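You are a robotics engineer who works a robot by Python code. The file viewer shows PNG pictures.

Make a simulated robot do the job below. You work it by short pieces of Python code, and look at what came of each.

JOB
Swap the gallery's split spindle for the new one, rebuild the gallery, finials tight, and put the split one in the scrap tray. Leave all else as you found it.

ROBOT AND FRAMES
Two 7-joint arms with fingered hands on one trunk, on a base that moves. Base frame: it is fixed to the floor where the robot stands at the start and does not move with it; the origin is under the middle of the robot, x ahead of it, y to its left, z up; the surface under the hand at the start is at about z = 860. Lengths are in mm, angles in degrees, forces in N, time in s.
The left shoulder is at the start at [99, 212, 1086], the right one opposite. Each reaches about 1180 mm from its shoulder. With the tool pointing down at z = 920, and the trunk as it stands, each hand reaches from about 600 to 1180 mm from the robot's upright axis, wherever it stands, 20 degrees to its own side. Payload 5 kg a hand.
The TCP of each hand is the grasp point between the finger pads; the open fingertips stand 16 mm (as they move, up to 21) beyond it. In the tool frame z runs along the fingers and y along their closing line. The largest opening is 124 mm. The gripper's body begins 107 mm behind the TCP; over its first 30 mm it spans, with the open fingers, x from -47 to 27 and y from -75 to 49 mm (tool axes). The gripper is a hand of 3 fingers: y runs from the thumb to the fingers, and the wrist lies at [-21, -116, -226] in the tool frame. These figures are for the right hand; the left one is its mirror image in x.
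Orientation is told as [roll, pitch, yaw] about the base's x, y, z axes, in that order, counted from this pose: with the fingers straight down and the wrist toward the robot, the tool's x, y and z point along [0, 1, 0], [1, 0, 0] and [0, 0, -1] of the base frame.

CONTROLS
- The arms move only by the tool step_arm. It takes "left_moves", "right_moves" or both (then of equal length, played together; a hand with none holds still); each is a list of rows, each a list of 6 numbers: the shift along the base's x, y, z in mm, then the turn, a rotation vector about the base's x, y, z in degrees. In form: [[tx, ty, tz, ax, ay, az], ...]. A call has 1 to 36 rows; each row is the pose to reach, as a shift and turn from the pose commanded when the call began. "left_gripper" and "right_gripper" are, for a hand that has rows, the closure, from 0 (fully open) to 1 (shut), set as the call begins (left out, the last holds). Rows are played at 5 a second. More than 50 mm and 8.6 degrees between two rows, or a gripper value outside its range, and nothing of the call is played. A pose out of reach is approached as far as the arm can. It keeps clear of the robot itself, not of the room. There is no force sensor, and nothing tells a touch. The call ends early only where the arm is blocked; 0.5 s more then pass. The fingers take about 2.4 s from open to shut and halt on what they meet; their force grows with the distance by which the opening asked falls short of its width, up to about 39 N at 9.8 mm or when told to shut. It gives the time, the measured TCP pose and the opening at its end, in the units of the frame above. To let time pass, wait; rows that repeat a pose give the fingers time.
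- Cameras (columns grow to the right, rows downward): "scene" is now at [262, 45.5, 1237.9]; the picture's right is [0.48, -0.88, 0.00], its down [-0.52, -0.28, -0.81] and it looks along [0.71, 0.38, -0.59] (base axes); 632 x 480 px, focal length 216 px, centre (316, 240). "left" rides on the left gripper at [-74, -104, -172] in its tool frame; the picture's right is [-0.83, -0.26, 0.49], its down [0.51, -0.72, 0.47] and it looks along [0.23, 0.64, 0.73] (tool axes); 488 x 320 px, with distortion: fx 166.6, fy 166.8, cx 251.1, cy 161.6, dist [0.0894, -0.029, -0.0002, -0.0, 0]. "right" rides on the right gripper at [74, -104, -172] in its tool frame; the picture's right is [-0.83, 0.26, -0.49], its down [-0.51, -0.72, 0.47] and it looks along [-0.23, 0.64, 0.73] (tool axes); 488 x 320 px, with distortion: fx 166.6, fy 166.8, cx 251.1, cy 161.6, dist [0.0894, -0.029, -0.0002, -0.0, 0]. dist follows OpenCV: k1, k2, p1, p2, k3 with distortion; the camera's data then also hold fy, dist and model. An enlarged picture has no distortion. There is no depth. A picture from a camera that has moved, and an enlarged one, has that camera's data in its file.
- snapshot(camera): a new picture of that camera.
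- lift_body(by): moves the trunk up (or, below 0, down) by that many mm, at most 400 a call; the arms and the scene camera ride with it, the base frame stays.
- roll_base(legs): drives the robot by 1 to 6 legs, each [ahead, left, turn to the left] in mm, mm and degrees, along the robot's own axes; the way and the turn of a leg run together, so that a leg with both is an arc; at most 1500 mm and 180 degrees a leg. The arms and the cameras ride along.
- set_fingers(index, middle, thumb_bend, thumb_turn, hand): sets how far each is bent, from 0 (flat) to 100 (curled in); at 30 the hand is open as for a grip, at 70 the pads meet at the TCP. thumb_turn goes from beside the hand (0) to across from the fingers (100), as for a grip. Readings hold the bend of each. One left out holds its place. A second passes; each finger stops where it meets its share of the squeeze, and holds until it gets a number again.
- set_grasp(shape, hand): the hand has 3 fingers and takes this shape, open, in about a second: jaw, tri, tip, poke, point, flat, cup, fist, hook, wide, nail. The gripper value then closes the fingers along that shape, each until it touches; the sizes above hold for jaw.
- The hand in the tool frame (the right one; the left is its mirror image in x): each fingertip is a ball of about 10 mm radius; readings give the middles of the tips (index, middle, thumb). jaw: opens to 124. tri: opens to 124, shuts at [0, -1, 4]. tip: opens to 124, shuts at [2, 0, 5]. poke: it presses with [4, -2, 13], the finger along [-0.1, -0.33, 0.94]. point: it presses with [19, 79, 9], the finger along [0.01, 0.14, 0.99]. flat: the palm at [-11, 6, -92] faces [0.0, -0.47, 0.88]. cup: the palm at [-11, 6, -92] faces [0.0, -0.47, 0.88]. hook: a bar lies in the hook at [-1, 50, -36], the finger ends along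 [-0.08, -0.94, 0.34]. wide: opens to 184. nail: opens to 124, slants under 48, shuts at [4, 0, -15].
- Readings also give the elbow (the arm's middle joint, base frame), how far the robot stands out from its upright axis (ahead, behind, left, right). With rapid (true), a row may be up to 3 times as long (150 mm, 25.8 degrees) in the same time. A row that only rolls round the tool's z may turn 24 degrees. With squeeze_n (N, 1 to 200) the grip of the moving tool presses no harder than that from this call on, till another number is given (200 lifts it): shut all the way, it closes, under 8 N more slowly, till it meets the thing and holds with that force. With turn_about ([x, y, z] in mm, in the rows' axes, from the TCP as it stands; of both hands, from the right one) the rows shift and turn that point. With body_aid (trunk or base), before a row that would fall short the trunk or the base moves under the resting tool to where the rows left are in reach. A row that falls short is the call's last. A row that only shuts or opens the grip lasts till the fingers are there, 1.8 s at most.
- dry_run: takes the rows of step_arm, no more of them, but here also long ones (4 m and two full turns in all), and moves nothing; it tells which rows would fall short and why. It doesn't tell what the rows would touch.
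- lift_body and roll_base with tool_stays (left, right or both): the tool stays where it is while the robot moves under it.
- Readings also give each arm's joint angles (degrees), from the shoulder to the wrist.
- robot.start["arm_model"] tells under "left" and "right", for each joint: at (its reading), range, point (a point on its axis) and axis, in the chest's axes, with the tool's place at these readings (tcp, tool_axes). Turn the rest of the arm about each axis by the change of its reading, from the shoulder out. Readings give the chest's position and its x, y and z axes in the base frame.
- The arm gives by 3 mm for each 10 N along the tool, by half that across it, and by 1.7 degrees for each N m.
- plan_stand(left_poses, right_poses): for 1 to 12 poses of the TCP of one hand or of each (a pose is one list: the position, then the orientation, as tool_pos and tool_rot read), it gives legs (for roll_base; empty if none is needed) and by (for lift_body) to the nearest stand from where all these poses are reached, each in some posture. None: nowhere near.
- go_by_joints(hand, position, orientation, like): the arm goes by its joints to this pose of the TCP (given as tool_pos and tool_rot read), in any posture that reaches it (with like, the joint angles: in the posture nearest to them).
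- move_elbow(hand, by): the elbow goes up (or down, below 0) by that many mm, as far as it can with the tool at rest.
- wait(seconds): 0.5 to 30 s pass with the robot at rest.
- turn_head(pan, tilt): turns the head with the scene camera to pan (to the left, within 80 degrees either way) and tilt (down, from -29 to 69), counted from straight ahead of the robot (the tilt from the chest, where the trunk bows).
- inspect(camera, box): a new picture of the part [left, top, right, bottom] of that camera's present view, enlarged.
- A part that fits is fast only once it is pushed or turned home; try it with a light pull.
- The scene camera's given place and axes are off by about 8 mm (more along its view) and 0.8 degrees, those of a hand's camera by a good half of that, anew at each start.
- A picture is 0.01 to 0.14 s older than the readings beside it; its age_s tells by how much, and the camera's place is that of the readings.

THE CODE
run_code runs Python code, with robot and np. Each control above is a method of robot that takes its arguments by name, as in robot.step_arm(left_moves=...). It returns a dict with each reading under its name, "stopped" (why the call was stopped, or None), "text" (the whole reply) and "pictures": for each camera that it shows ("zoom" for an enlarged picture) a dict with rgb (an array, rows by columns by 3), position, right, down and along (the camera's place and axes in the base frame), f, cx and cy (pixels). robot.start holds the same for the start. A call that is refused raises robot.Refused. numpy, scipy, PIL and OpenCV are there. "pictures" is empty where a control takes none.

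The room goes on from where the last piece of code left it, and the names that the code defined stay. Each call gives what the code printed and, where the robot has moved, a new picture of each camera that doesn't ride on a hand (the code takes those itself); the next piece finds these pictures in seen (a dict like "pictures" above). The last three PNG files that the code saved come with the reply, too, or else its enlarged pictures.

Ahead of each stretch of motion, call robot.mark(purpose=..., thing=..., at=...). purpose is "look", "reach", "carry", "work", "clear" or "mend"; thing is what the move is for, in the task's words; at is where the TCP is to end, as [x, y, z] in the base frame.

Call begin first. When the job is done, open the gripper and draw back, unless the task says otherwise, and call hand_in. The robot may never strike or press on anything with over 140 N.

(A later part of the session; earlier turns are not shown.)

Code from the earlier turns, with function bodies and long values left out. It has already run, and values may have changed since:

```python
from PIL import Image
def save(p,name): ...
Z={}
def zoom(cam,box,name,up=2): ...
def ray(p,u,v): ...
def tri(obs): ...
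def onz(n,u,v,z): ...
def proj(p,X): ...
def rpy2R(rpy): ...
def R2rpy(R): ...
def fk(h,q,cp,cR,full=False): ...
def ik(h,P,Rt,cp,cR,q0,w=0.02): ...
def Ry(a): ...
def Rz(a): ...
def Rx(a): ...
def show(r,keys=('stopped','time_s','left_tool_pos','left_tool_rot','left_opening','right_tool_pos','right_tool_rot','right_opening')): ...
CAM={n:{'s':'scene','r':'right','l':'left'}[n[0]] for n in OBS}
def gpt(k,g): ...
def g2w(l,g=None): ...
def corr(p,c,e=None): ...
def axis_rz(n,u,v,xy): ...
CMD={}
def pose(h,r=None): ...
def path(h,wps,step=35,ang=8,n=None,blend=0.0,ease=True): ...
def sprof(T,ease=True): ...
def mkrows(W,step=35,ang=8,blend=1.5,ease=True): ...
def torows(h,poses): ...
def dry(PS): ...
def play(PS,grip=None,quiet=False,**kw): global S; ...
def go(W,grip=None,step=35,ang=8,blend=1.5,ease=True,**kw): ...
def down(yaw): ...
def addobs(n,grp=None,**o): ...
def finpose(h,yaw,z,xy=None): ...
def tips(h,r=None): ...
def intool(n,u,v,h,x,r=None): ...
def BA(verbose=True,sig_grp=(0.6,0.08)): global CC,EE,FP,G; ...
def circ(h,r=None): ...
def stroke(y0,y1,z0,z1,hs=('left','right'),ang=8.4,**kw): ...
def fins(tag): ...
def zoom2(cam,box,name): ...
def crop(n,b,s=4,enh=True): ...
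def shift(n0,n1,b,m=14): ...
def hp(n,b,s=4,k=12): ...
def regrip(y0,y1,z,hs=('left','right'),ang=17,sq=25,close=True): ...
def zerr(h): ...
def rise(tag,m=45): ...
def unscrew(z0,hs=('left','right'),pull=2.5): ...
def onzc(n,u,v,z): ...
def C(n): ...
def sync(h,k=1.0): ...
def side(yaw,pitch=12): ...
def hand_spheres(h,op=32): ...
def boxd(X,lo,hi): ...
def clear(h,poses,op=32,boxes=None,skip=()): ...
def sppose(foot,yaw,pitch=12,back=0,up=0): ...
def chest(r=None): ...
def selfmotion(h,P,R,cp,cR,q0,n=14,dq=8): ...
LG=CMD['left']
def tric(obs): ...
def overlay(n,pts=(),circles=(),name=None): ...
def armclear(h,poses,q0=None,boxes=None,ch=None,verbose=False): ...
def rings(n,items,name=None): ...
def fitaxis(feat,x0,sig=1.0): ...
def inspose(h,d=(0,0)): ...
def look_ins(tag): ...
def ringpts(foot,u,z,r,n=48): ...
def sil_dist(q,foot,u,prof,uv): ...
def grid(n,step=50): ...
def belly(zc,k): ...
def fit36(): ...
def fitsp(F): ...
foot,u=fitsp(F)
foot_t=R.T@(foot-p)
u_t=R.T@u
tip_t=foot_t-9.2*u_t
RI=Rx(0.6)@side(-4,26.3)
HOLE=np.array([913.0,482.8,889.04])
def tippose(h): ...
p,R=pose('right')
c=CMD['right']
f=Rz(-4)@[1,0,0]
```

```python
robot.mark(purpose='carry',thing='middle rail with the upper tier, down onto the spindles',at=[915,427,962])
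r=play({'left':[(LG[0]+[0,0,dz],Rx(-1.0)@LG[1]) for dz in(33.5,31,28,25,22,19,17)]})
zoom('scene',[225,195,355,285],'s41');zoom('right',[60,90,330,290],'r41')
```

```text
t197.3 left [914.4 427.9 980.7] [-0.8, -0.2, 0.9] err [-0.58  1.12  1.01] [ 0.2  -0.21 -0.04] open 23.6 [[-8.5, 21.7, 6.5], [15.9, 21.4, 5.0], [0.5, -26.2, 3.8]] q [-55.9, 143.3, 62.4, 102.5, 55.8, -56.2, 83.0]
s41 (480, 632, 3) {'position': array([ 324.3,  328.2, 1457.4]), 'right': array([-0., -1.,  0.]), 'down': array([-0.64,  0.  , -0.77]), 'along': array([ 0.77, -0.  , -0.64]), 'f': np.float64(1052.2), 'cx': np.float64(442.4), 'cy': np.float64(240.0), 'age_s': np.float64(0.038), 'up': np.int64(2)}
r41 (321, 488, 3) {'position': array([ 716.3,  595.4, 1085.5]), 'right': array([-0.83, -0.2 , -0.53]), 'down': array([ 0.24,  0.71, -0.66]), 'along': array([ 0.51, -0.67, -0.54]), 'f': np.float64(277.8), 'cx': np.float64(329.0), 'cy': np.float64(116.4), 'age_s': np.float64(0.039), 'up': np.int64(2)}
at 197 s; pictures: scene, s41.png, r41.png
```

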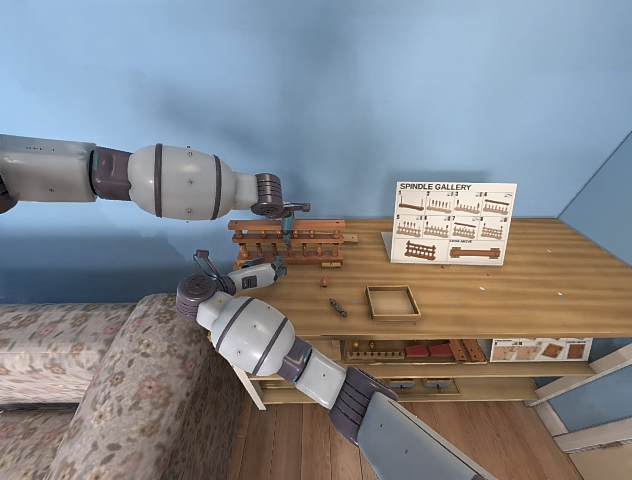

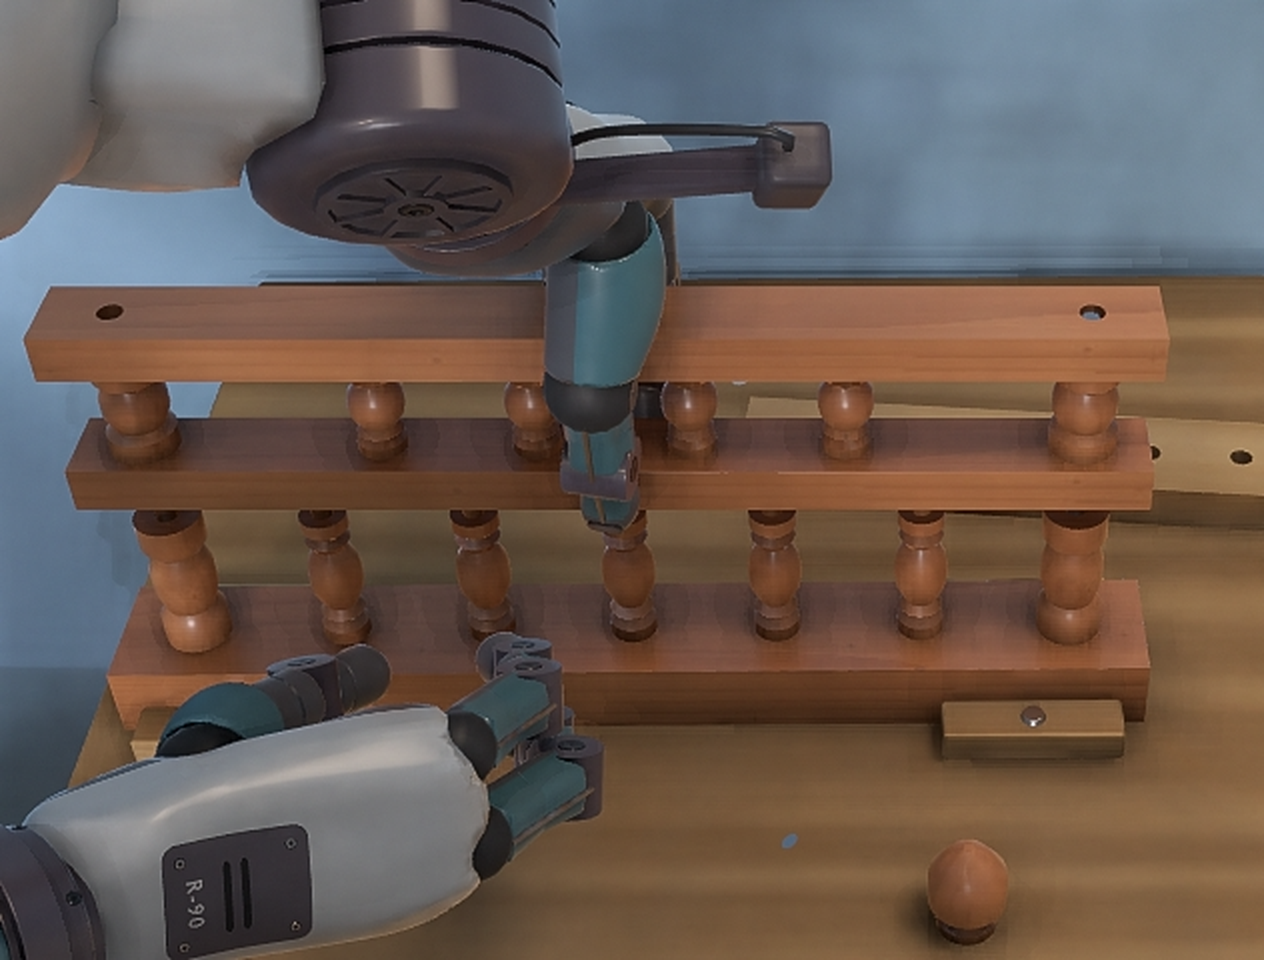

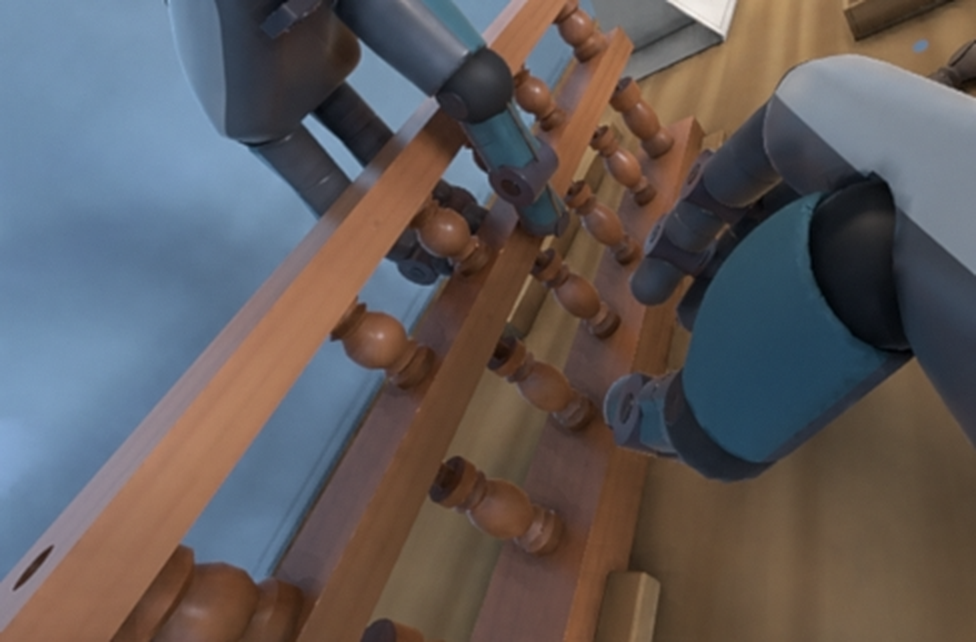

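```python
r=play({'left':[(LG[0]+[0,0,dz],Rx(-0.8)@LG[1]) for dz in(15,13,11,9,7,5,3,1.5)]})
zoom('scene',[225,195,355,285],'s42');zoom('right',[60,90,330,290],'r42')
overlay('s42',[gpt(k,G) for k in('topLft','topLfb','topRft','topRfb','midLft','midLfb','midRft','midRfb','basLft','basRft')])
```

```text
t199.0 left [914.7 426.  965.8] [-0.8, -0.2, 0.9] err [-0.28 -0.78  1.61] [ 0.   -0.21 -0.04] open 23.7 [[-8.5, 21.7, 6.5], [15.9, 21.4, 5.0], [0.5, -26.2, 3.8]] q [-56.9, 143.7, 61.9, 102.1, 54.4, -55.6, 83.9]
s42 (480, 632, 3) {'position': array([ 324.2,  328.2, 1457.5]), 'right': array([-0., -1.,  0.]), 'down': array([-0.64,  0.  , -0.77]), 'along': array([ 0.77, -0.  , -0.64]), 'f': np.float64(1052.2), 'cx': np.float64(442.4), 'cy': np.float64(240.0), 'age_s': np.float64(0.023), 'up': np.int64(2)}
r42 (321, 488, 3) {'position': array([ 716.1,  595.5, 1085.5]), 'right': array([-0.83, -0.2 , -0.53]), 'down': array([ 0.24,  0.71, -0.66]), 'along': array([ 0.51, -0.67, -0.54]), 'f': np.float64(277.8), 'cx': np.float64(329.0), 'cy': np.float64(116.4), 'age_s': np.float64(0.024), 'up': np.int64(2)}
at 199 s; pictures: scene, s42.png, r42.png, s42o.png
```

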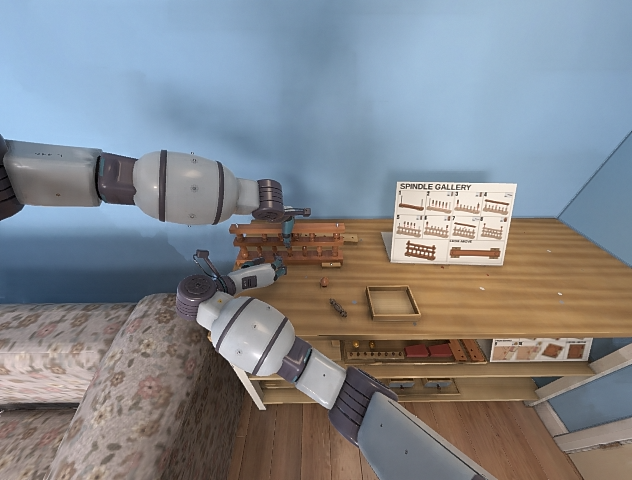

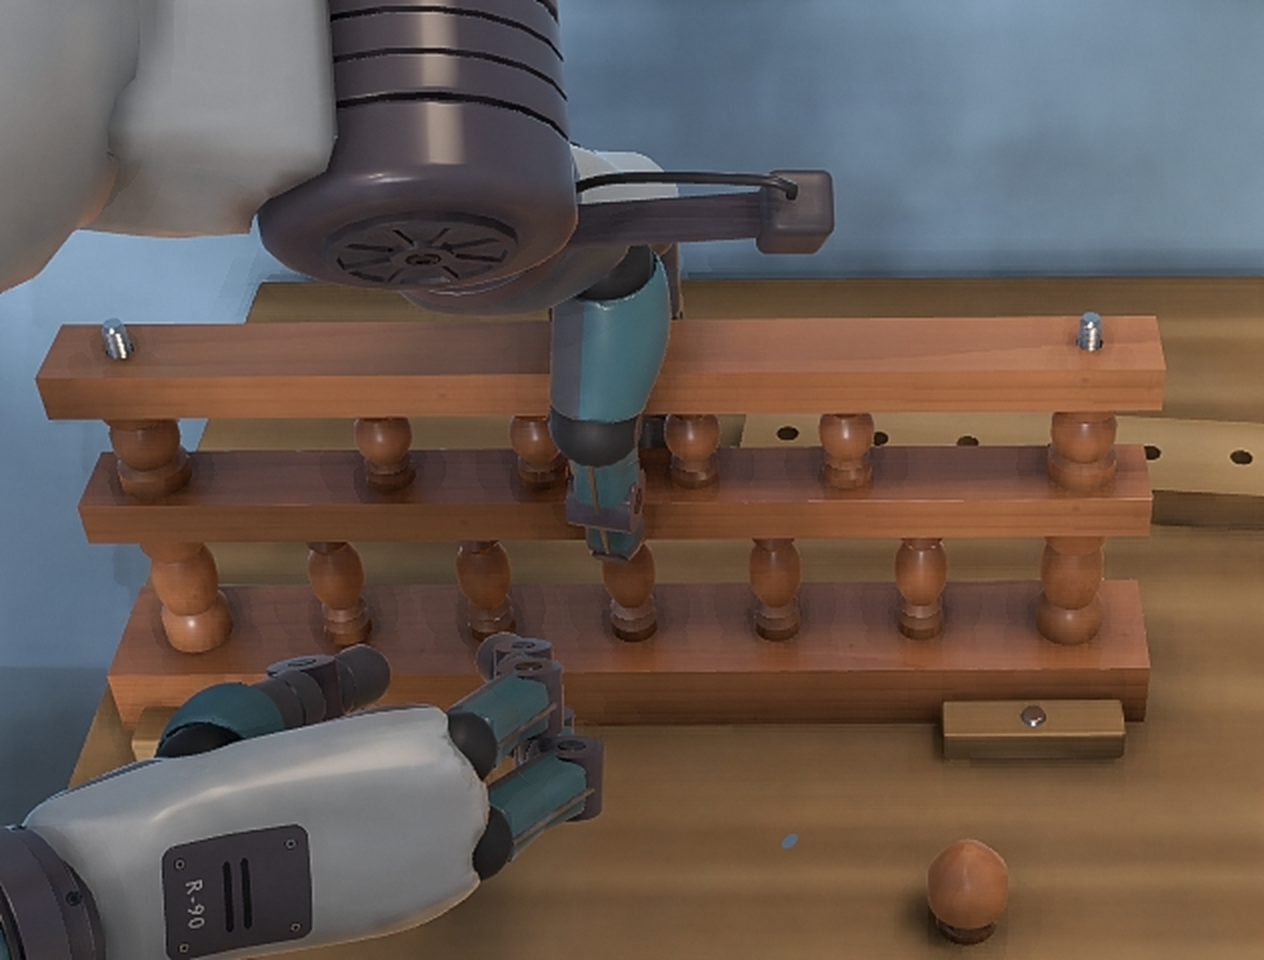

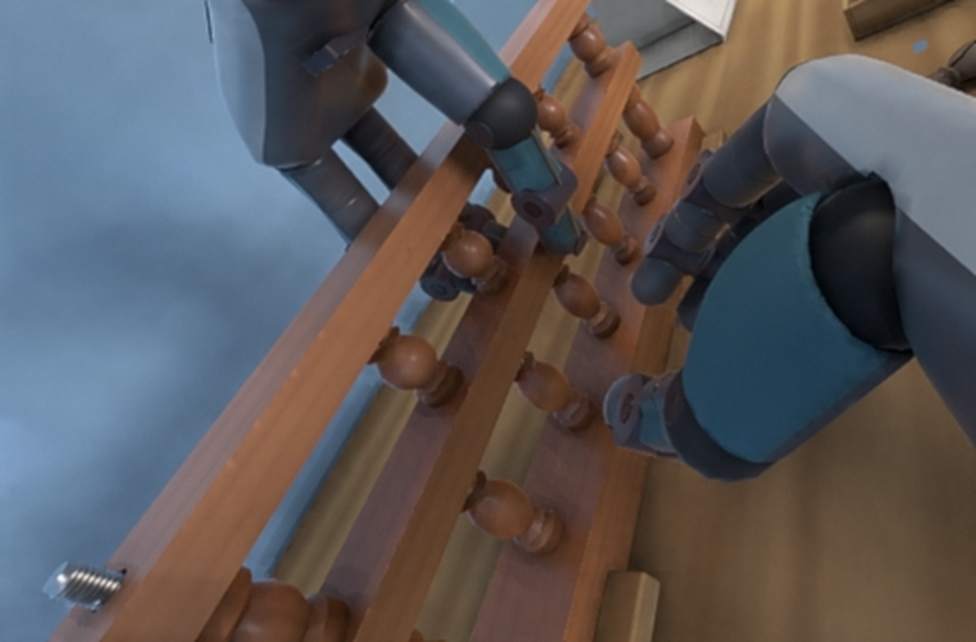

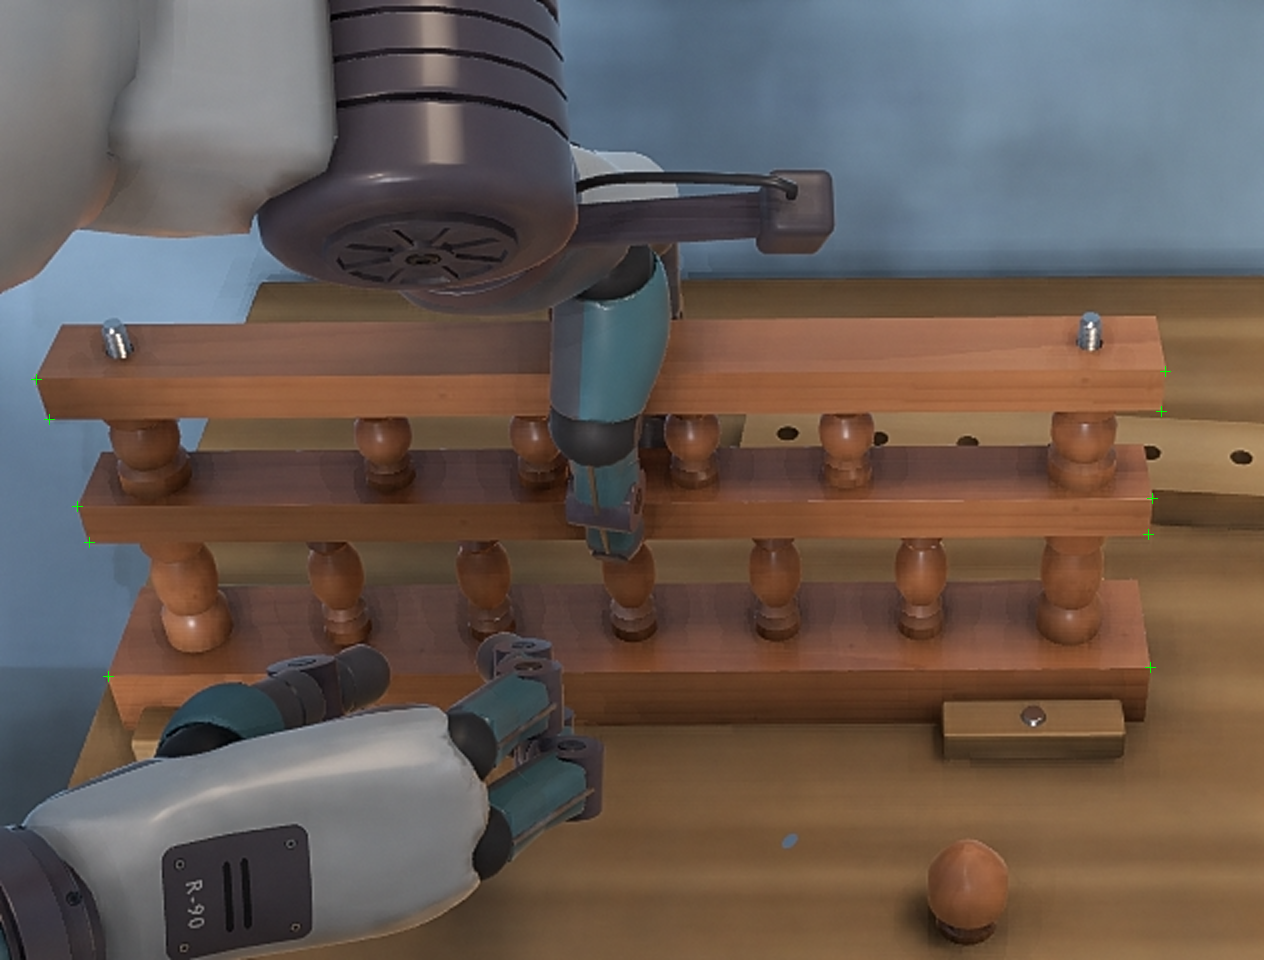

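```python
robot.mark(purpose='clear',thing='middle rail',at=[914,427,1090])
c=CMD['left']
r=play({'left':[c]},grip=dict(left=0.52))
r=go({'left':[(c[0]+[0,0,125],down(1))]},step=30)
zoom('scene',[225,195,355,285],'s43')
CAM['sofa']='scene';CAM['m2']='scene';CAM['m3']='left';CAM['m5']='right';GRP_=None
print('leg foot',[onzc('s15b',u,v,0) for u,v in((819,819),(860,819))],[onzc('sofa',u,v,0) for u,v in((702,614),(713,618))])
print('leg top',tric([('s15b',545,390),('sofa',595,292)]),tric([('s15b',620,390),('sofa',612,299)]))
print('upper shelf',tric([('s15b',752,619),('sofa',671,471)]),'lower shelf',tric([('s15b',838,773),('sofa',708,584)]))
print('table corner',tric([('s15b',490,355),('sofa',576,265)]))
print('flower',tric([('s15b',128,679),('sofa',417,288)]),tric([('s15b',386,542),('sofa',515,302)]),tric([('m2',607,584),('m5',516,127)]),tric([('m2',768,495),('m5',543,231)]),tric([('m2',693,237),('m5',681,186)]),tric([('m2',789,384),('m5',611,243)]))
print('sofa foot',[onzc('s15b',u,v,0) for u,v in((678,955),(705,800),(728,690))],[onzc('sofa',u,v,0) for u,v in((360,955),(500,785),(610,652),(683,570))],[onzc('m5',u,v,0) for u,v in((120,343),(322,443))])
print('sofa back foot',[onzc('m3',u,v,0) for u,v in((325,245),(390,405),(435,500))])
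```

```text
t200.6 left [914.  426.8 965.7] [-0.9, -0.1, 0.7] err [-0.98  0.02  1.51] [-0.1  -0.11 -0.24] open 58.7 [[-8.9, 39.1, 4.9], [15.7, 39.2, 4.8], [0.5, -40.6, 3.9]] q [-56.9, 143.7, 61.8, 102.1, 54.5, -55.5, 83.8]
t203.0 left [ 912.4  427.3 1089.8] [0.0, 0.2, 0.6] err [-2.58  0.52  0.61] [-0.   0.2 -0.4] open 58.7 [[-8.9, 39.1, 4.9], [15.7, 39.2, 4.8], [-0.1, -40.3, 4.6]] q [-48.2, 142.3, 65.9, 103.4, 66.2, -61.6, 75.7]
s43 (480, 632, 3) {'position': array([ 323.8,  328.2, 1457.4]), 'right': array([-0., -1.,  0.]), 'down': array([-0.64,  0.  , -0.77]), 'along': array([ 0.77, -0.  , -0.64]), 'f': np.float64(1052.2), 'cx': np.float64(442.4), 'cy': np.float64(240.0), 'age_s': np.float64(0.028), 'up': np.int64(2)}
leg foot [array([627.16, 634.34,   0.  ]), array([627.33, 599.01,   0.  ])] [array([623.63, 629.34,   0.  ]), array([628.32, 604.11,   0.  ])]
leg top (array([617.97, 623.93, 818.1 ]), array([1.92, 1.92])) (array([614.32, 586.65, 823.65]), array([0.66, 0.66]))
upper shelf (array([630.27, 598.29, 474.04]), array([0.64, 0.64])) lower shelf (array([632.07, 597.08, 129.54]), array([2.67, 2.67]))
table corner (array([615.15, 637.39, 855.78]), array([0.85, 0.85]))
flower (array([480.84, 710.8 , 880.18]), array([0.19, 0.19])) (array([542.61, 658.05, 840.09]), array([0.59, 0.59])) (array([483.35, 714.01, 877.79]), array([1.31, 1.31])) (array([548.49, 664.62, 830.64]), array([0.3, 0.3])) (array([657.66, 712.46, 949.21]), array([15.08, 15.08])) (array([612.28, 668.58, 860.73]), array([2.04, 2.04]))
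sofa foot [array([537.85, 730.6 ,   0.  ]), array([639.94, 736.13,   0.  ]), array([721.61, 737.04,  -0.  ])] [array([ 24.9, 731.1,   0. ]), array([243.18, 734.63,   0.  ]), array([480.19, 737.64,   0.  ]), array([676.4 , 730.12,   0.  ])] [array([-235.93,  733.  ,    0.  ]), array([109.97, 742.4 ,   0.  ])]
sofa back foot [array([ 675.18, 1974.7 ,    0.  ]), array([ 675.57, 1385.24,    0.  ]), array([ 687.99, 1126.77,    0.  ])]
at 203 s; pictures: scene, s43.png
```

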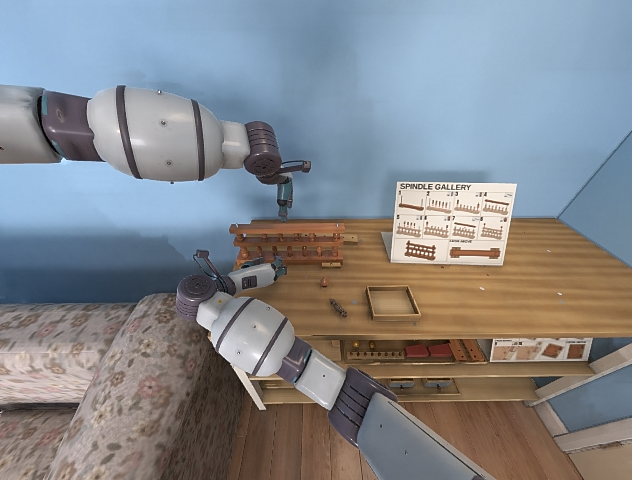

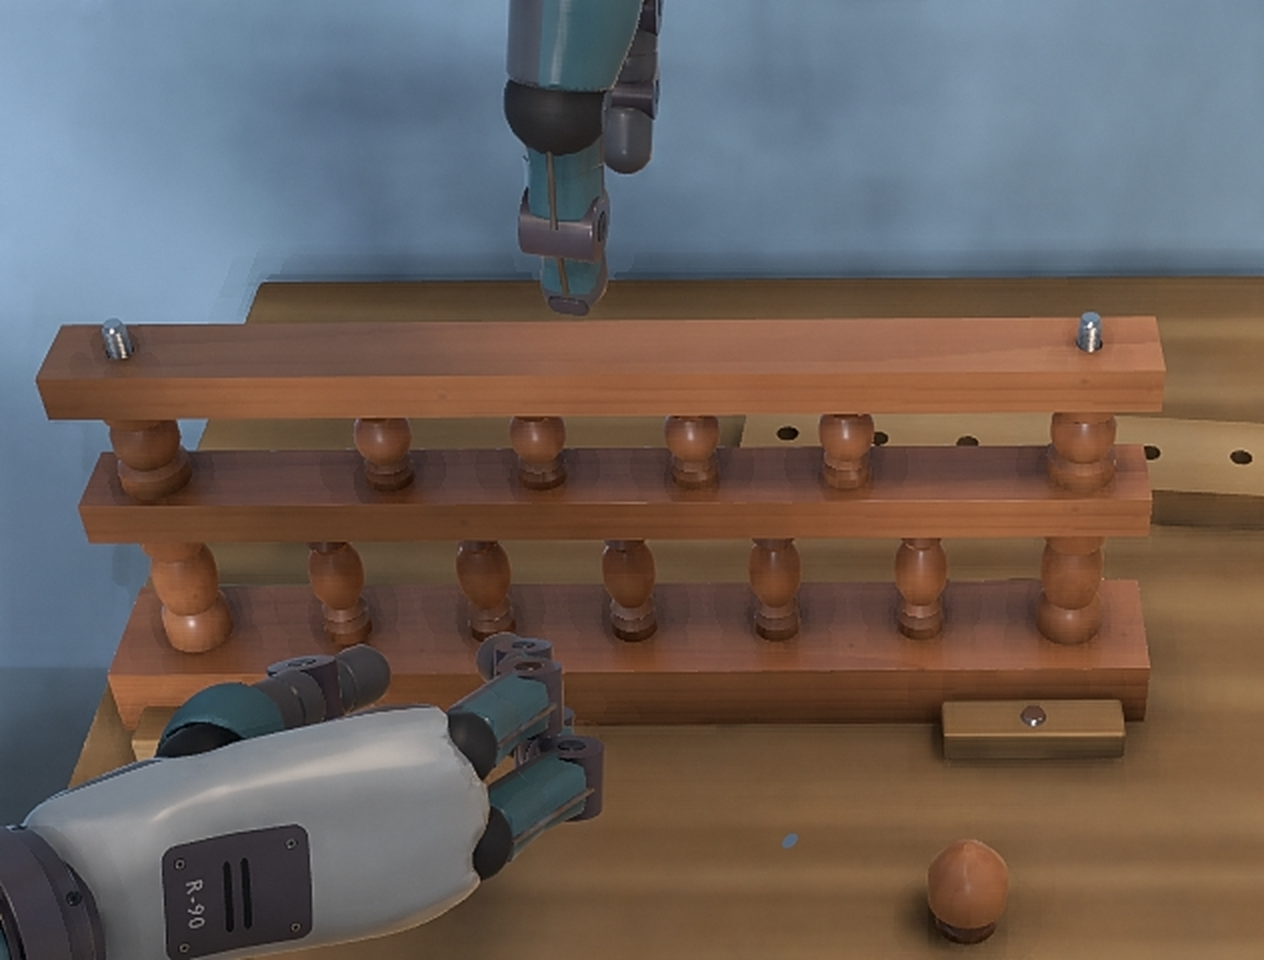

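```python
ROOM=dict(leg=([626,596,0],[668,636,830]),shelf1=([630,-900,108],[1150,632,180]),shelf2=([630,-900,450],[1150,632,530]),top=([610,-900,820],[1192,640,860]),
 sofa=([-240,732,0],[730,2500,900]),armrest=([-320,646,620],[780,900,915]),floor=([-3000,-3000,-100],[3000,3000,0]))
RAKE=[('idx',[9,71,4],9.5),('mid',[-16,72,5],9.5),('idxD',[9,71,-19],10),('midD',[-16,80,-17],10),('idxP',[9,65,-52],13),('midP',[-17,79,-55],13),
 ('kn1',[8,28,-100],17),('kn2',[-20,36,-99],17),('palm',[-10,-5,-118],31),('palm2',[-14,-42,-142],33),('heel',[-21,-78,-176],36),
 ('wrist',[-21,-116,-226],56),('cam',[78,-110,-180],24),('camarm',[35,-100,-186],14),('t1',[20,-40,-108],19),('t2',[42,-10,-88],15),('t3',[52,30,-66],11)]
FL=np.array([790.8,698.6,14.])
al=np.array([0,0.88,0.475]);al/=np.linalg.norm(al);nm=np.array([0,-al[2],al[1]]);ex=np.array([1.,0,0])
RB=np.array([[1,0,0],[0,1,0],[0,0,1.]]).T@np.array([al,nm,ex])   # handshake: along->X, normal->Y, tool x->Z
print(np.linalg.det(RB))
def blade(yaw,pitch,roll): return Rz(yaw)@Ry(pitch)@Rx(-roll)@RB   # roll>0 turns the palm down
def rclear(R,tip,model=RAKE,skip=('floor',)):
    p=tip-R@np.array(model[1][1],float);out={}
    for n,c,r in model:
        X=p+R@np.array(c,float)
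        for b,(lo,hi) in ROOM.items():
            if b in skip and n in('idx','mid','midD'): continue
            d=boxd(X,lo,hi)-r
            if b not in out or d<out[b][0]: out[b]=(round(float(d),1),n)
    return out
res=[]
for yaw in range(-30,11,5):
  for pit in(10,20,30):
    for roll in(0,15,30,45,60):
      R=blade(yaw,pit,roll)
      for ty in(700,710):
        m=[min(rclear(R,np.array([x,ty,z])).items(),key=lambda o:o[1][0]) for x,z in((822,12),(822,45),(760,45),(760,12),(700,12),(650,12),(600,12))]
        w=min(m,key=lambda o:o[1][0]);res.append((w[1][0],yaw,pit,roll,ty,w,np.round(R@np.array([25,-1,-1.])),np.round(R@np.array([0,-8,22.]))))
res.sort(key=lambda o:-o[0])
for o in res[:25]: print(o)
```

```text
1.0
(3.9, -15, 20, 0, 710, ('leg', (3.9, 'palm')), array([ 7., -2., 24.]), array([ 9., 22., -1.]))
(1.3, -15, 30, 0, 710, ('leg', (1.3, 'palm')), array([11., -3., 22.]), array([ 9., 22., -2.]))
(0.8, -15, 30, 15, 710, ('leg', (0.8, 'wrist')), array([12.,  3., 22.]), array([ 6., 22., -7.]))
(0.7, -20, 30, 0, 700, ('sofa', (0.7, 'wrist')), array([11., -4., 22.]), array([11., 21., -2.]))
(-0.1, -20, 30, 15, 700, ('sofa', (-0.1, 'cam')), array([12.,  2., 22.]), array([ 8., 21., -7.]))
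(-1.1, -15, 10, 0, 710, ('floor', (-1.1, 'wrist')), array([ 3., -1., 25.]), array([ 9., 22., -1.]))
(-2.8, -10, 10, 15, 710, ('leg', (-2.8, 'palm')), array([ 4.,  5., 24.]), array([ 6., 22., -6.]))
(-3.5, -15, 10, 15, 700, ('leg', (-3.5, 'kn2')), array([ 4.,  5., 24.]), array([ 8., 21., -6.]))
(-4.1, -15, 10, 0, 700, ('leg', (-4.1, 'palm')), array([ 3., -1., 25.]), array([ 9., 22., -1.]))
(-4.2, -15, 20, 15, 700, ('leg', (-4.2, 'kn2')), array([ 8.,  4., 23.]), array([ 7., 21., -7.]))
(-4.8, -15, 20, 15, 710, ('sofa', (-4.8, 'cam')), array([ 8.,  4., 23.]), array([ 7., 21., -7.]))
(-5.9, -20, 20, 0, 700, ('sofa', (-5.9, 'wrist')), array([ 7., -3., 24.]), array([11., 21., -1.]))
(-6.1, -15, 20, 0, 700, ('leg', (-6.1, 'palm')), array([ 7., -2., 24.]), array([ 9., 22., -1.]))
(-6.2, -10, 10, 0, 710, ('leg', (-6.2, 'palm')), array([ 3., -1., 25.]), array([ 7., 22., -1.]))
(-7.3, -10, 20, 0, 710, ('leg', (-7.3, 'palm')), array([ 7., -2., 24.]), array([ 7., 22., -1.]))
(-8.3, -10, 20, 15, 710, ('leg', (-8.3, 'heel')), array([ 8.,  5., 23.]), array([ 5., 22., -7.]))
(-8.7, -15, 30, 0, 700, ('leg', (-8.7, 'palm')), array([11., -3., 22.]), array([ 9., 22., -2.]))
(-8.8, -15, 30, 15, 700, ('leg', (-8.8, 'heel')), array([12.,  3., 22.]), array([ 6., 22., -7.]))
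(-9.3, -20, 30, 0, 710, ('sofa', (-9.3, 'wrist')), array([11., -4., 22.]), array([11., 21., -2.]))
(-9.9, -20, 10, 0, 700, ('sofa', (-9.9, 'wrist')), array([ 3., -1., 25.]), array([11., 21., -1.]))
(-10.1, -20, 30, 15, 710, ('sofa', (-10.1, 'cam')), array([12.,  2., 22.]), array([ 8., 21., -7.]))
(-12.0, -10, 10, 30, 700, ('sofa', (-12.0, 'cam')), array([ 5., 12., 22.]), array([  5.,  20., -12.]))
(-12.3, -20, 20, 15, 700, ('sofa', (-12.3, 'cam')), array([ 9.,  3., 23.]), array([ 9., 21., -7.]))
(-12.5, -15, 10, 15, 710, ('sofa', (-12.5, 'cam')), array([ 4.,  5., 24.]), array([ 8., 21., -6.]))
(-12.8, -10, 10, 15, 700, ('leg', (-12.8, 'palm')), array([ 4.,  5., 24.]), array([ 6., 22., -6.]))
at 203 s; pictures: none, as the robot has not moved
```

```python
def rakepose(tip,yaw=-15,pit=22,roll=0):
    R=blade(yaw,pit,roll);return (np.array(tip,float)-R@np.array([-16,72,5.]),R)
poses=[rakepose(t) for t in([825,712,45],[825,712,12],[650,712,12],[480,660,12])]+[(np.array([450,640,20.]),down(30))]
L=[[float(x) for x in np.r_[p,R2rpy(R)]] for p,R in poses]
r=robot.plan_stand(right_poses=L);print(r['text'])
for p,R in poses: print(p,p+R@np.array([-21,-116,-226]))
def chest_at(bx,by,hd,z=825,x=135,bow=56): return np.array([bx,by,0])+Rz(hd)@np.array([x,0,z]),Rz(hd)@Ry(bow)
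for st_ in[(60,200,30),(100,230,35),(100,250,45),(150,200,45),(50,280,20),(150,150,60)]:
    ch=chest_at(*st_);q=np.array([70,10,-40,50,0,-50,60.]);o=[]
    for p,R in poses:
        best=None
        for q0 in([70,10,-40,50,0,-50,60.],[70,10,-40,50,-60,-50,150.],[70,10,-40,50,100,50,0.]):
            qq,e=ik('right',p,R,*ch,np.array(q0),0.005)
            if best is None or e<best[1]-0.5: best=(qq,e)
        o.append((round(best[1]),round(best[0][3])))
    print(st_,o,np.round(fk('right',qq,*ch,True)[2][1]),np.round(ch[0]+ch[1]@[20,300,0]))
```

```text
legs: [[0.0, 0.0, 90.0]]
by: -400.0
[779.63 755.01  84.46] [547.26 668.42 143.44]
[779.63 755.01  51.46] [547.26 668.42 110.44]
[604.63 755.01  51.46] [372.26 668.42 110.44]
[434.63 703.01  51.46] [202.26 616.42 110.44]
[450. 640.  20.] [360.04 563.81 246.  ]
(60, 200, 30) [(0, 21), (15, 9), (0, 28), (0, 44), (0, 83)] [292.  90. 808.] [ 37. 533. 808.]
(100, 230, 35) [(0, 46), (0, 35), (0, 46), (0, 53), (0, 89)] [341. 140. 808.] [ 48. 560. 808.]
(100, 250, 45) [(0, 59), (0, 51), (0, 58), (0, 62), (0, 96)] [353. 204. 808.] [ -9. 565. 808.]
(150, 200, 45) [(0, 54), (0, 44), (0, 49), (0, 51), (0, 91)] [403. 154. 808.] [ 41. 515. 808.]
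(50, 280, 20) [(0, 33), (3, 10), (0, 40), (0, 54), (0, 87)] [260. 131. 808.] [ 85. 612. 808.]
(150, 150, 60) [(0, 57), (0, 48), (0, 52), (0, 54), (0, 93)] [406. 171. 808.] [-37. 427. 808.]
at 203 s; pictures: scene
```

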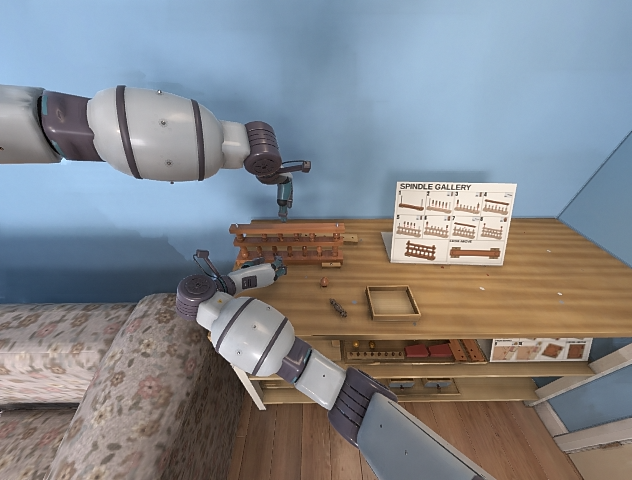

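```python
robot.mark(purpose='look',thing='room beside the sofa, to fetch the fallen finial',at=[912,427,1090])
r=robot.turn_head(pan=80,tilt=50);S=r
p=robot.snapshot(camera='scene')['pictures']['scene'];Z['s44']=p;p['up']=1
Image.fromarray(p['rgb']).resize((1264,960),Image.LANCZOS).save('a.png');print(p['position'],p['along'])
```

```text
[ 245.3  410.8 1441.9] [ 0.11  0.63 -0.77]
at 205 s; pictures: scene, a.png
```

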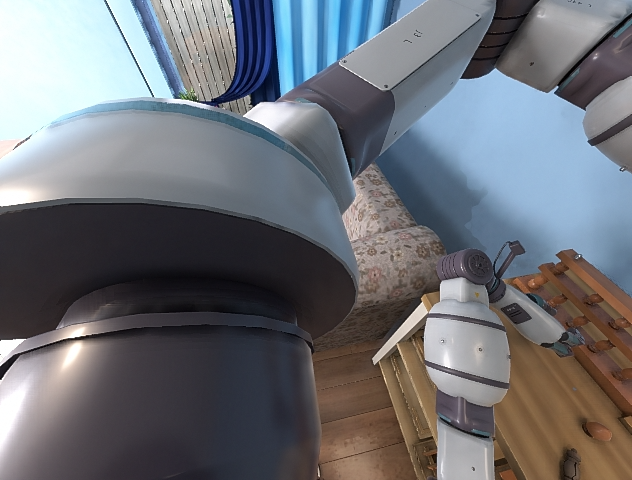

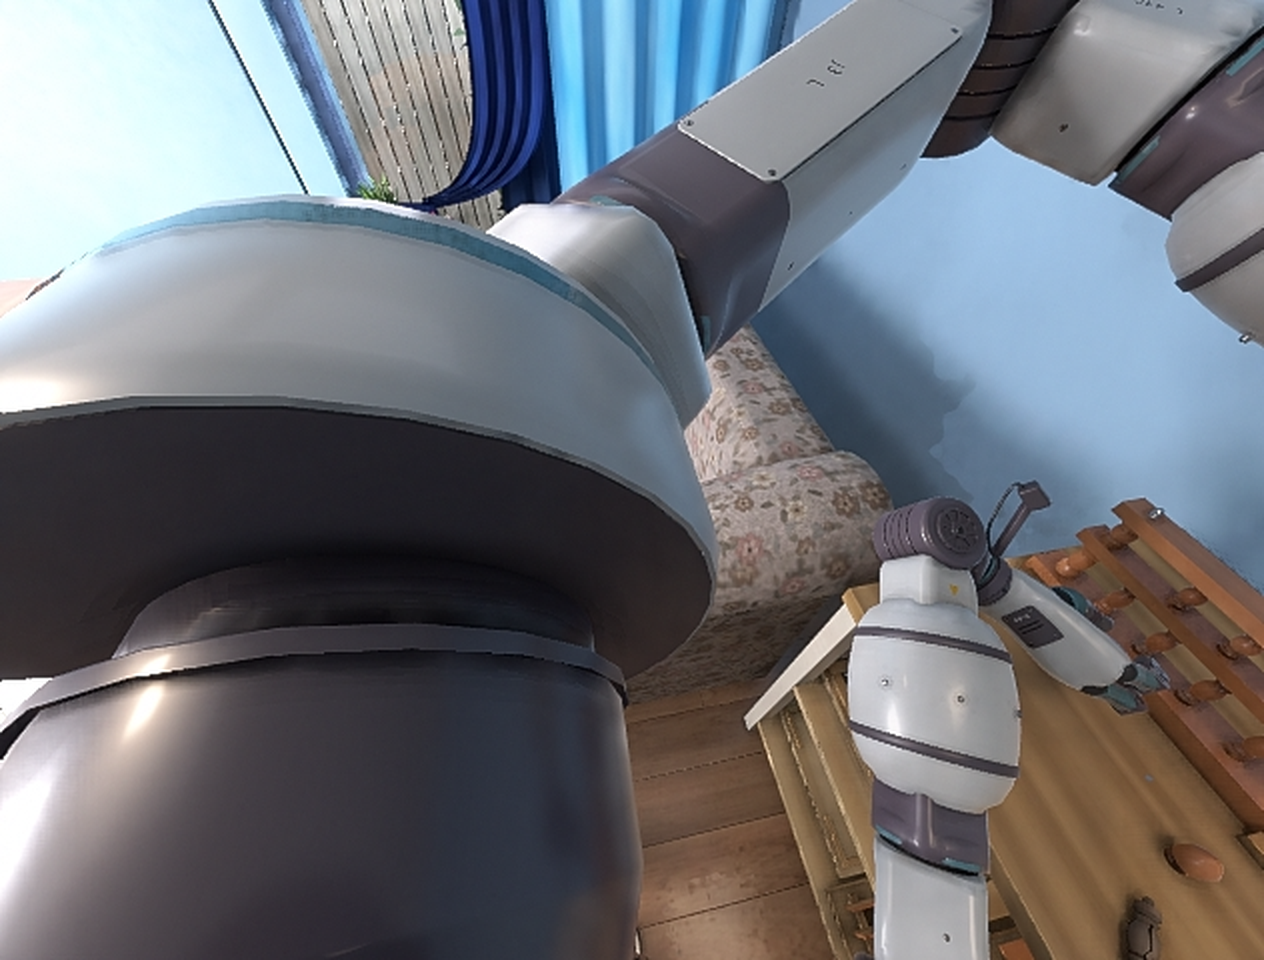

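```python
import time
import os,glob
print(os.getcwd())
fs=sorted(glob.glob('*.png'),key=os.path.getmtime);print(fs[-45:])
print({k:v for k,v in S.items() if k not in('pictures','text')})
from PIL import Image
for c in('scene','left','right'):
    r=robot.snapshot(camera=c);im=Image.fromarray(r['pictures'][c]['rgb']);im.resize((im.width*2,im.height*2),Image.LANCZOS).save('now_%s.png'%c)
```

```text
/workdir/runs/start0
['s34bo.png', 'l34bo.png', 'r34o.png', 's35.png', 'r35.png', 'l35.png', 's35o.png', 'r35o.png', 'l35o.png', 's36.png', 'r36.png', 's36o.png', 'r36o.png', 's36b.png', 'r36b.png', 'l36b.png', 'r36c.png', 'r36d.png', 'r36bg.png', 'r36cg.png', 'r36dg.png', 's37b.png', 'r37b.png', 'r37d.png', 'r37c.png', 's37bg.png', 'r37bg.png', 'r37dg.png', 's38b.png', 'r38b.png', 'r38d.png', 's38bg.png', 'r38bg.png', 'r38dg.png', 's39b.png', 'r39b.png', 's40.png', 'r40.png', 's41.png', 'r41.png', 's42.png', 'r42.png', 's42o.png', 's43.png', 'a.png']
{'stopped': None, 'time_s': 204.9, 'left_tool_pos': [912.3, 427.2, 1090.0], 'left_tool_rot': [0.0, 0.2, 0.6], 'left_opening': 58.7, 'left_shape': 'jaw', 'left_bend': [51.0, 51.0, 51.0, 100.0], 'left_fingertips': [[-8.9, 39.1, 4.9], [15.7, 39.2, 4.8], [-0.1, -40.3, 4.6]], 'left_joint angles': [-48.2, 142.3, 65.9, 103.4, 66.2, -61.6, 75.7], 'left_elbow': [559.0, 807.8, 1420.3], 'right_tool_pos': [829.4, 484.6, 943.3], 'right_tool_rot': [63.5, 0.5, -93.8], 'right_opening': 31.4, 'right_shape': 'jaw', 'right_bend': [61.0, 61.0, 60.0, 100.0], 'right_fingertips': [[9.2, 23.9, 4.7], [-14.9, 24.3, 3.2], [-0.3, -25.7, 3.1]], 'right_joint angles': [54.2, -9.7, -60.5, 85.9, -50.2, -115.1, 151.7], 'right_elbow': [441.8, 231.0, 912.9], 'trunk travel left (down, up)': [-484.0, 79.0], 'robot x, y, heading': [118.7, 330.1, -0.3], 'stands out':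 [875.0, 260.0, 568.0, 288.0], 'chest position': [157.8, 329.0, 1303.1], 'chest axes': [[0.9287, -0.0032, -0.3709], [0.0035, 1.0, 0.0], [0.3709, -0.0013, 0.9287]], 'head pan, tilt': [80.0, 50.0]}
at 205 s; pictures: now_scene.png, now_left.png, now_right.png
```

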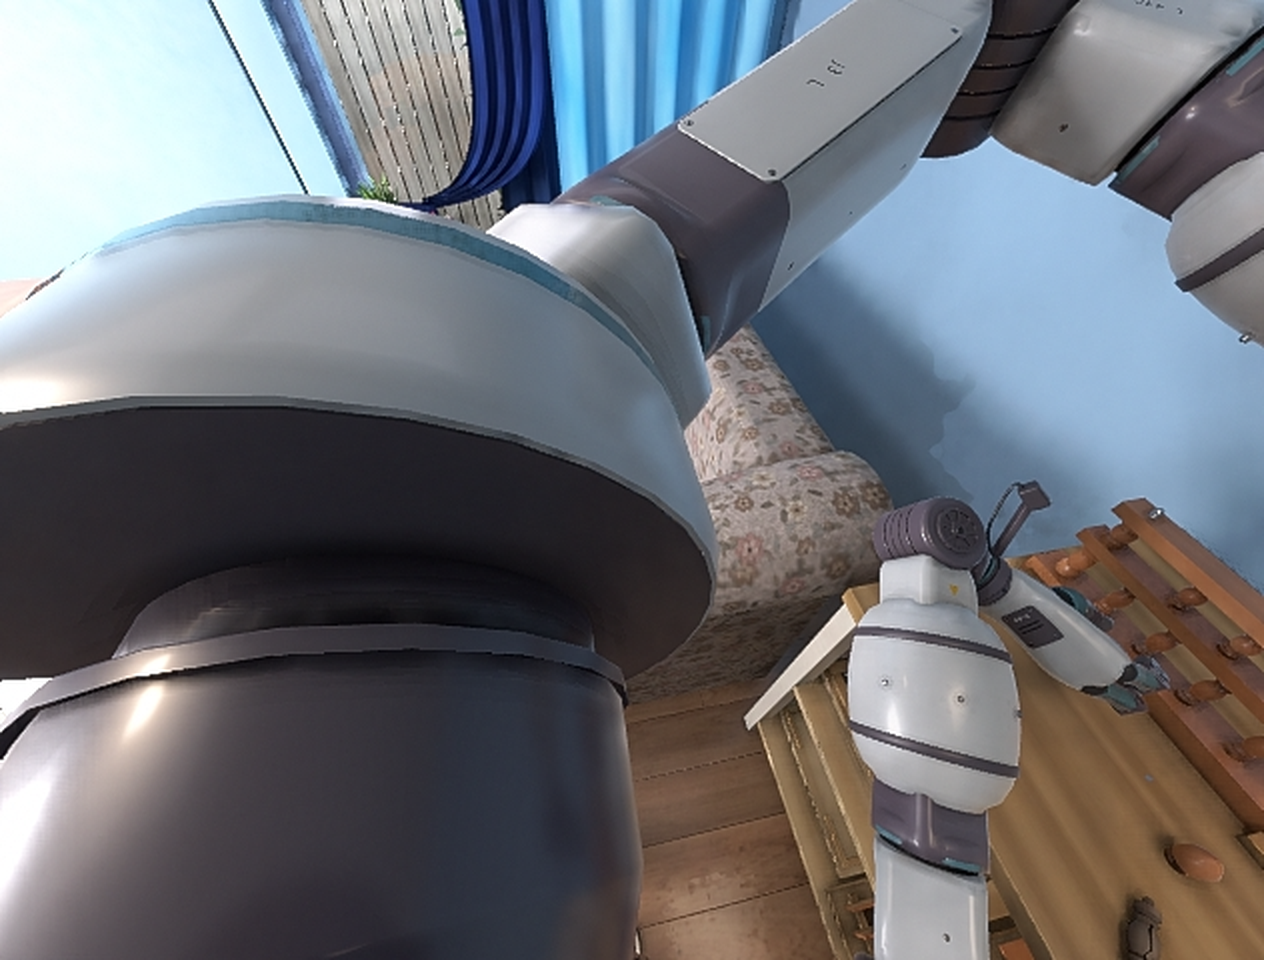

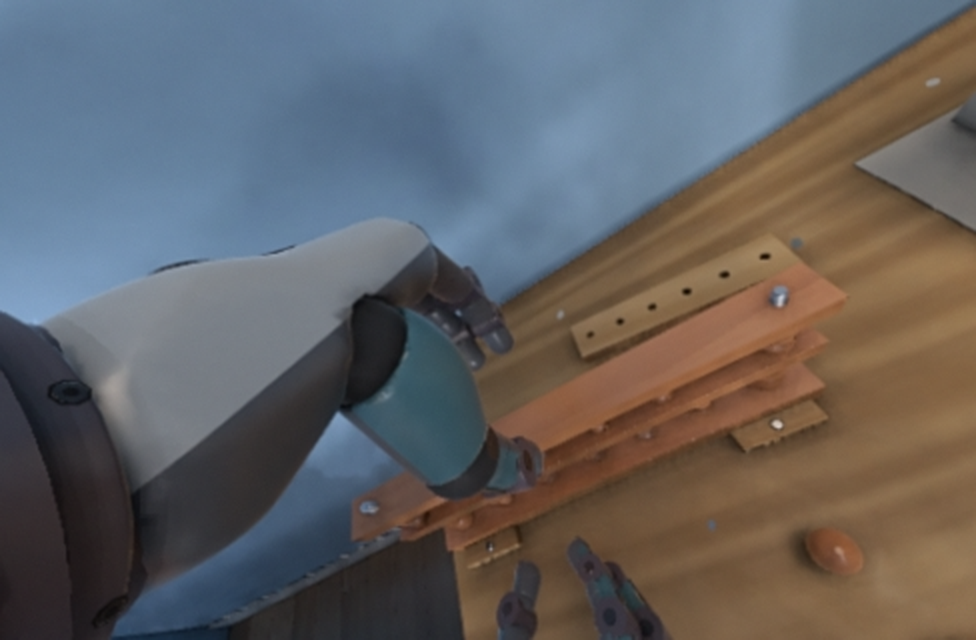

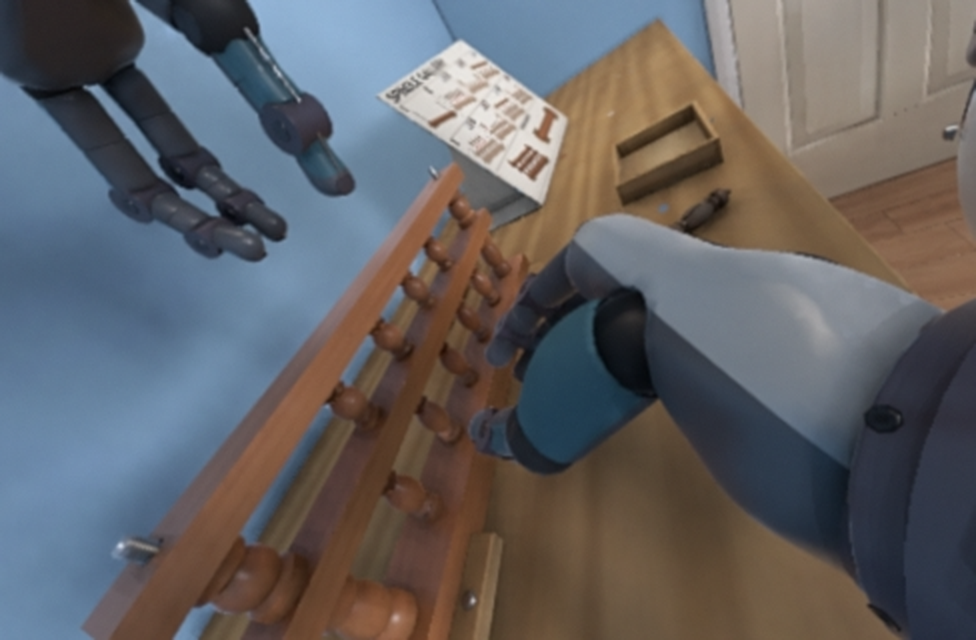

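```python
print([ (f, Image.open(f).size) for f in fs if not f.startswith(('s3','r3','l3'))])
```

```text
[('c.png', (632, 480)), ('s0L.png', (1264, 960)), ('s0R.png', (1264, 960)), ('r0.png', (976, 642)), ('l0.png', (976, 642)), ('r0b.png', (976, 642)), ('sheet2.png', (1264, 960)), ('lh.png', (1264, 960)), ('rh.png', (1264, 960)), ('sofa.png', (1264, 960)), ('s1L.png', (1264, 960)), ('s1R.png', (1264, 960)), ('l1.png', (976, 642)), ('r1.png', (976, 642)), ('s2.png', (1264, 960)), ('l2.png', (976, 642)), ('r2.png', (976, 642)), ('r2b.png', (976, 642)), ('s4L.png', (1264, 960)), ('s4R.png', (1264, 960)), ('l4.png', (976, 642)), ('s4L2.png', (1264, 960)), ('s5a.png', (1440, 720)), ('s5b.png', (1440, 720)), ('l5.png', (976, 642)), ('r5.png', (976, 642)), ('s6.png', (1440, 720)), ('s7.png', (1440, 720)), ('s8.png', (1440, 720)), ('s9.png', (1440, 720)), ('s10.png', (1440, 720)), ('s11_3.png', (1440, 720)), ('s12.png', (1440, 720)), ('b.png', (1280, 1280)), ('s13_4.png', (1440, 720)), ('s13_5.png', (1440, 720)), ('s13_6.png', (1440, 720)), ('s13_7.png', (1440, 720)), ('s13_8.png', (1440, 720)), ('s13_9.png', (1440, 720)), ('m1.png', (1264, 960)), ('m2.png', (1264, 960)), ('m3.png', (976, 642)), ('m4.png', (1264, 960)), ('m5.png', (976, 642)), ('s14a.png', (1440, 720)), ('s14.png', (1440, 720)), ('m6.png', (1264, 960)), ('l15.png', (976, 642)), ('l15b.png', (976, 642)), ('s15b.png', (1264, 960)), ('s16.png', (1440, 720)), ('r16.png', (976, 642)), ('s17.png', (1440, 720)), ('s18.png', (1264, 960)), ('l20.png', (976, 642)), ('r20.png', (976, 642)), ('s20.png', (1264, 960)), ('l21a.png', (976, 642)), ('s21.png', (1264, 960)), ('r21.png', (976, 642)), ('s22.png', (1264, 960)), ('r22.png', (976, 642)), ('s23.png', (1264, 960)), ('r23.png', (976, 642)), ('s24.png', (1264, 960)), ('r24.png',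 (976, 642)), ('s24o.png', (1264, 960)), ('r24o.png', (976, 642)), ('s25.png', (1264, 960)), ('r25.png', (976, 642)), ('s26.png', (1264, 960)), ('r26.png', (976, 642)), ('s27.png', (1264, 960)), ('r27.png', (976, 642)), ('r28.png', (976, 642)), ('s28.png', (1264, 960)), ('l28.png', (976, 642)), ('r29.png', (976, 642)), ('s29.png', (1264, 960)), ('s40.png', (1264, 960)), ('r40.png', (976, 642)), ('s41.png', (1264, 960)), ('r41.png', (976, 642)), ('s42.png', (1264, 960)), ('r42.png', (976, 642)), ('s42o.png', (1264, 960)), ('s43.png', (1264, 960)), ('a.png', (1264, 960))]
at 205 s; pictures: none, as the robot has not moved
```

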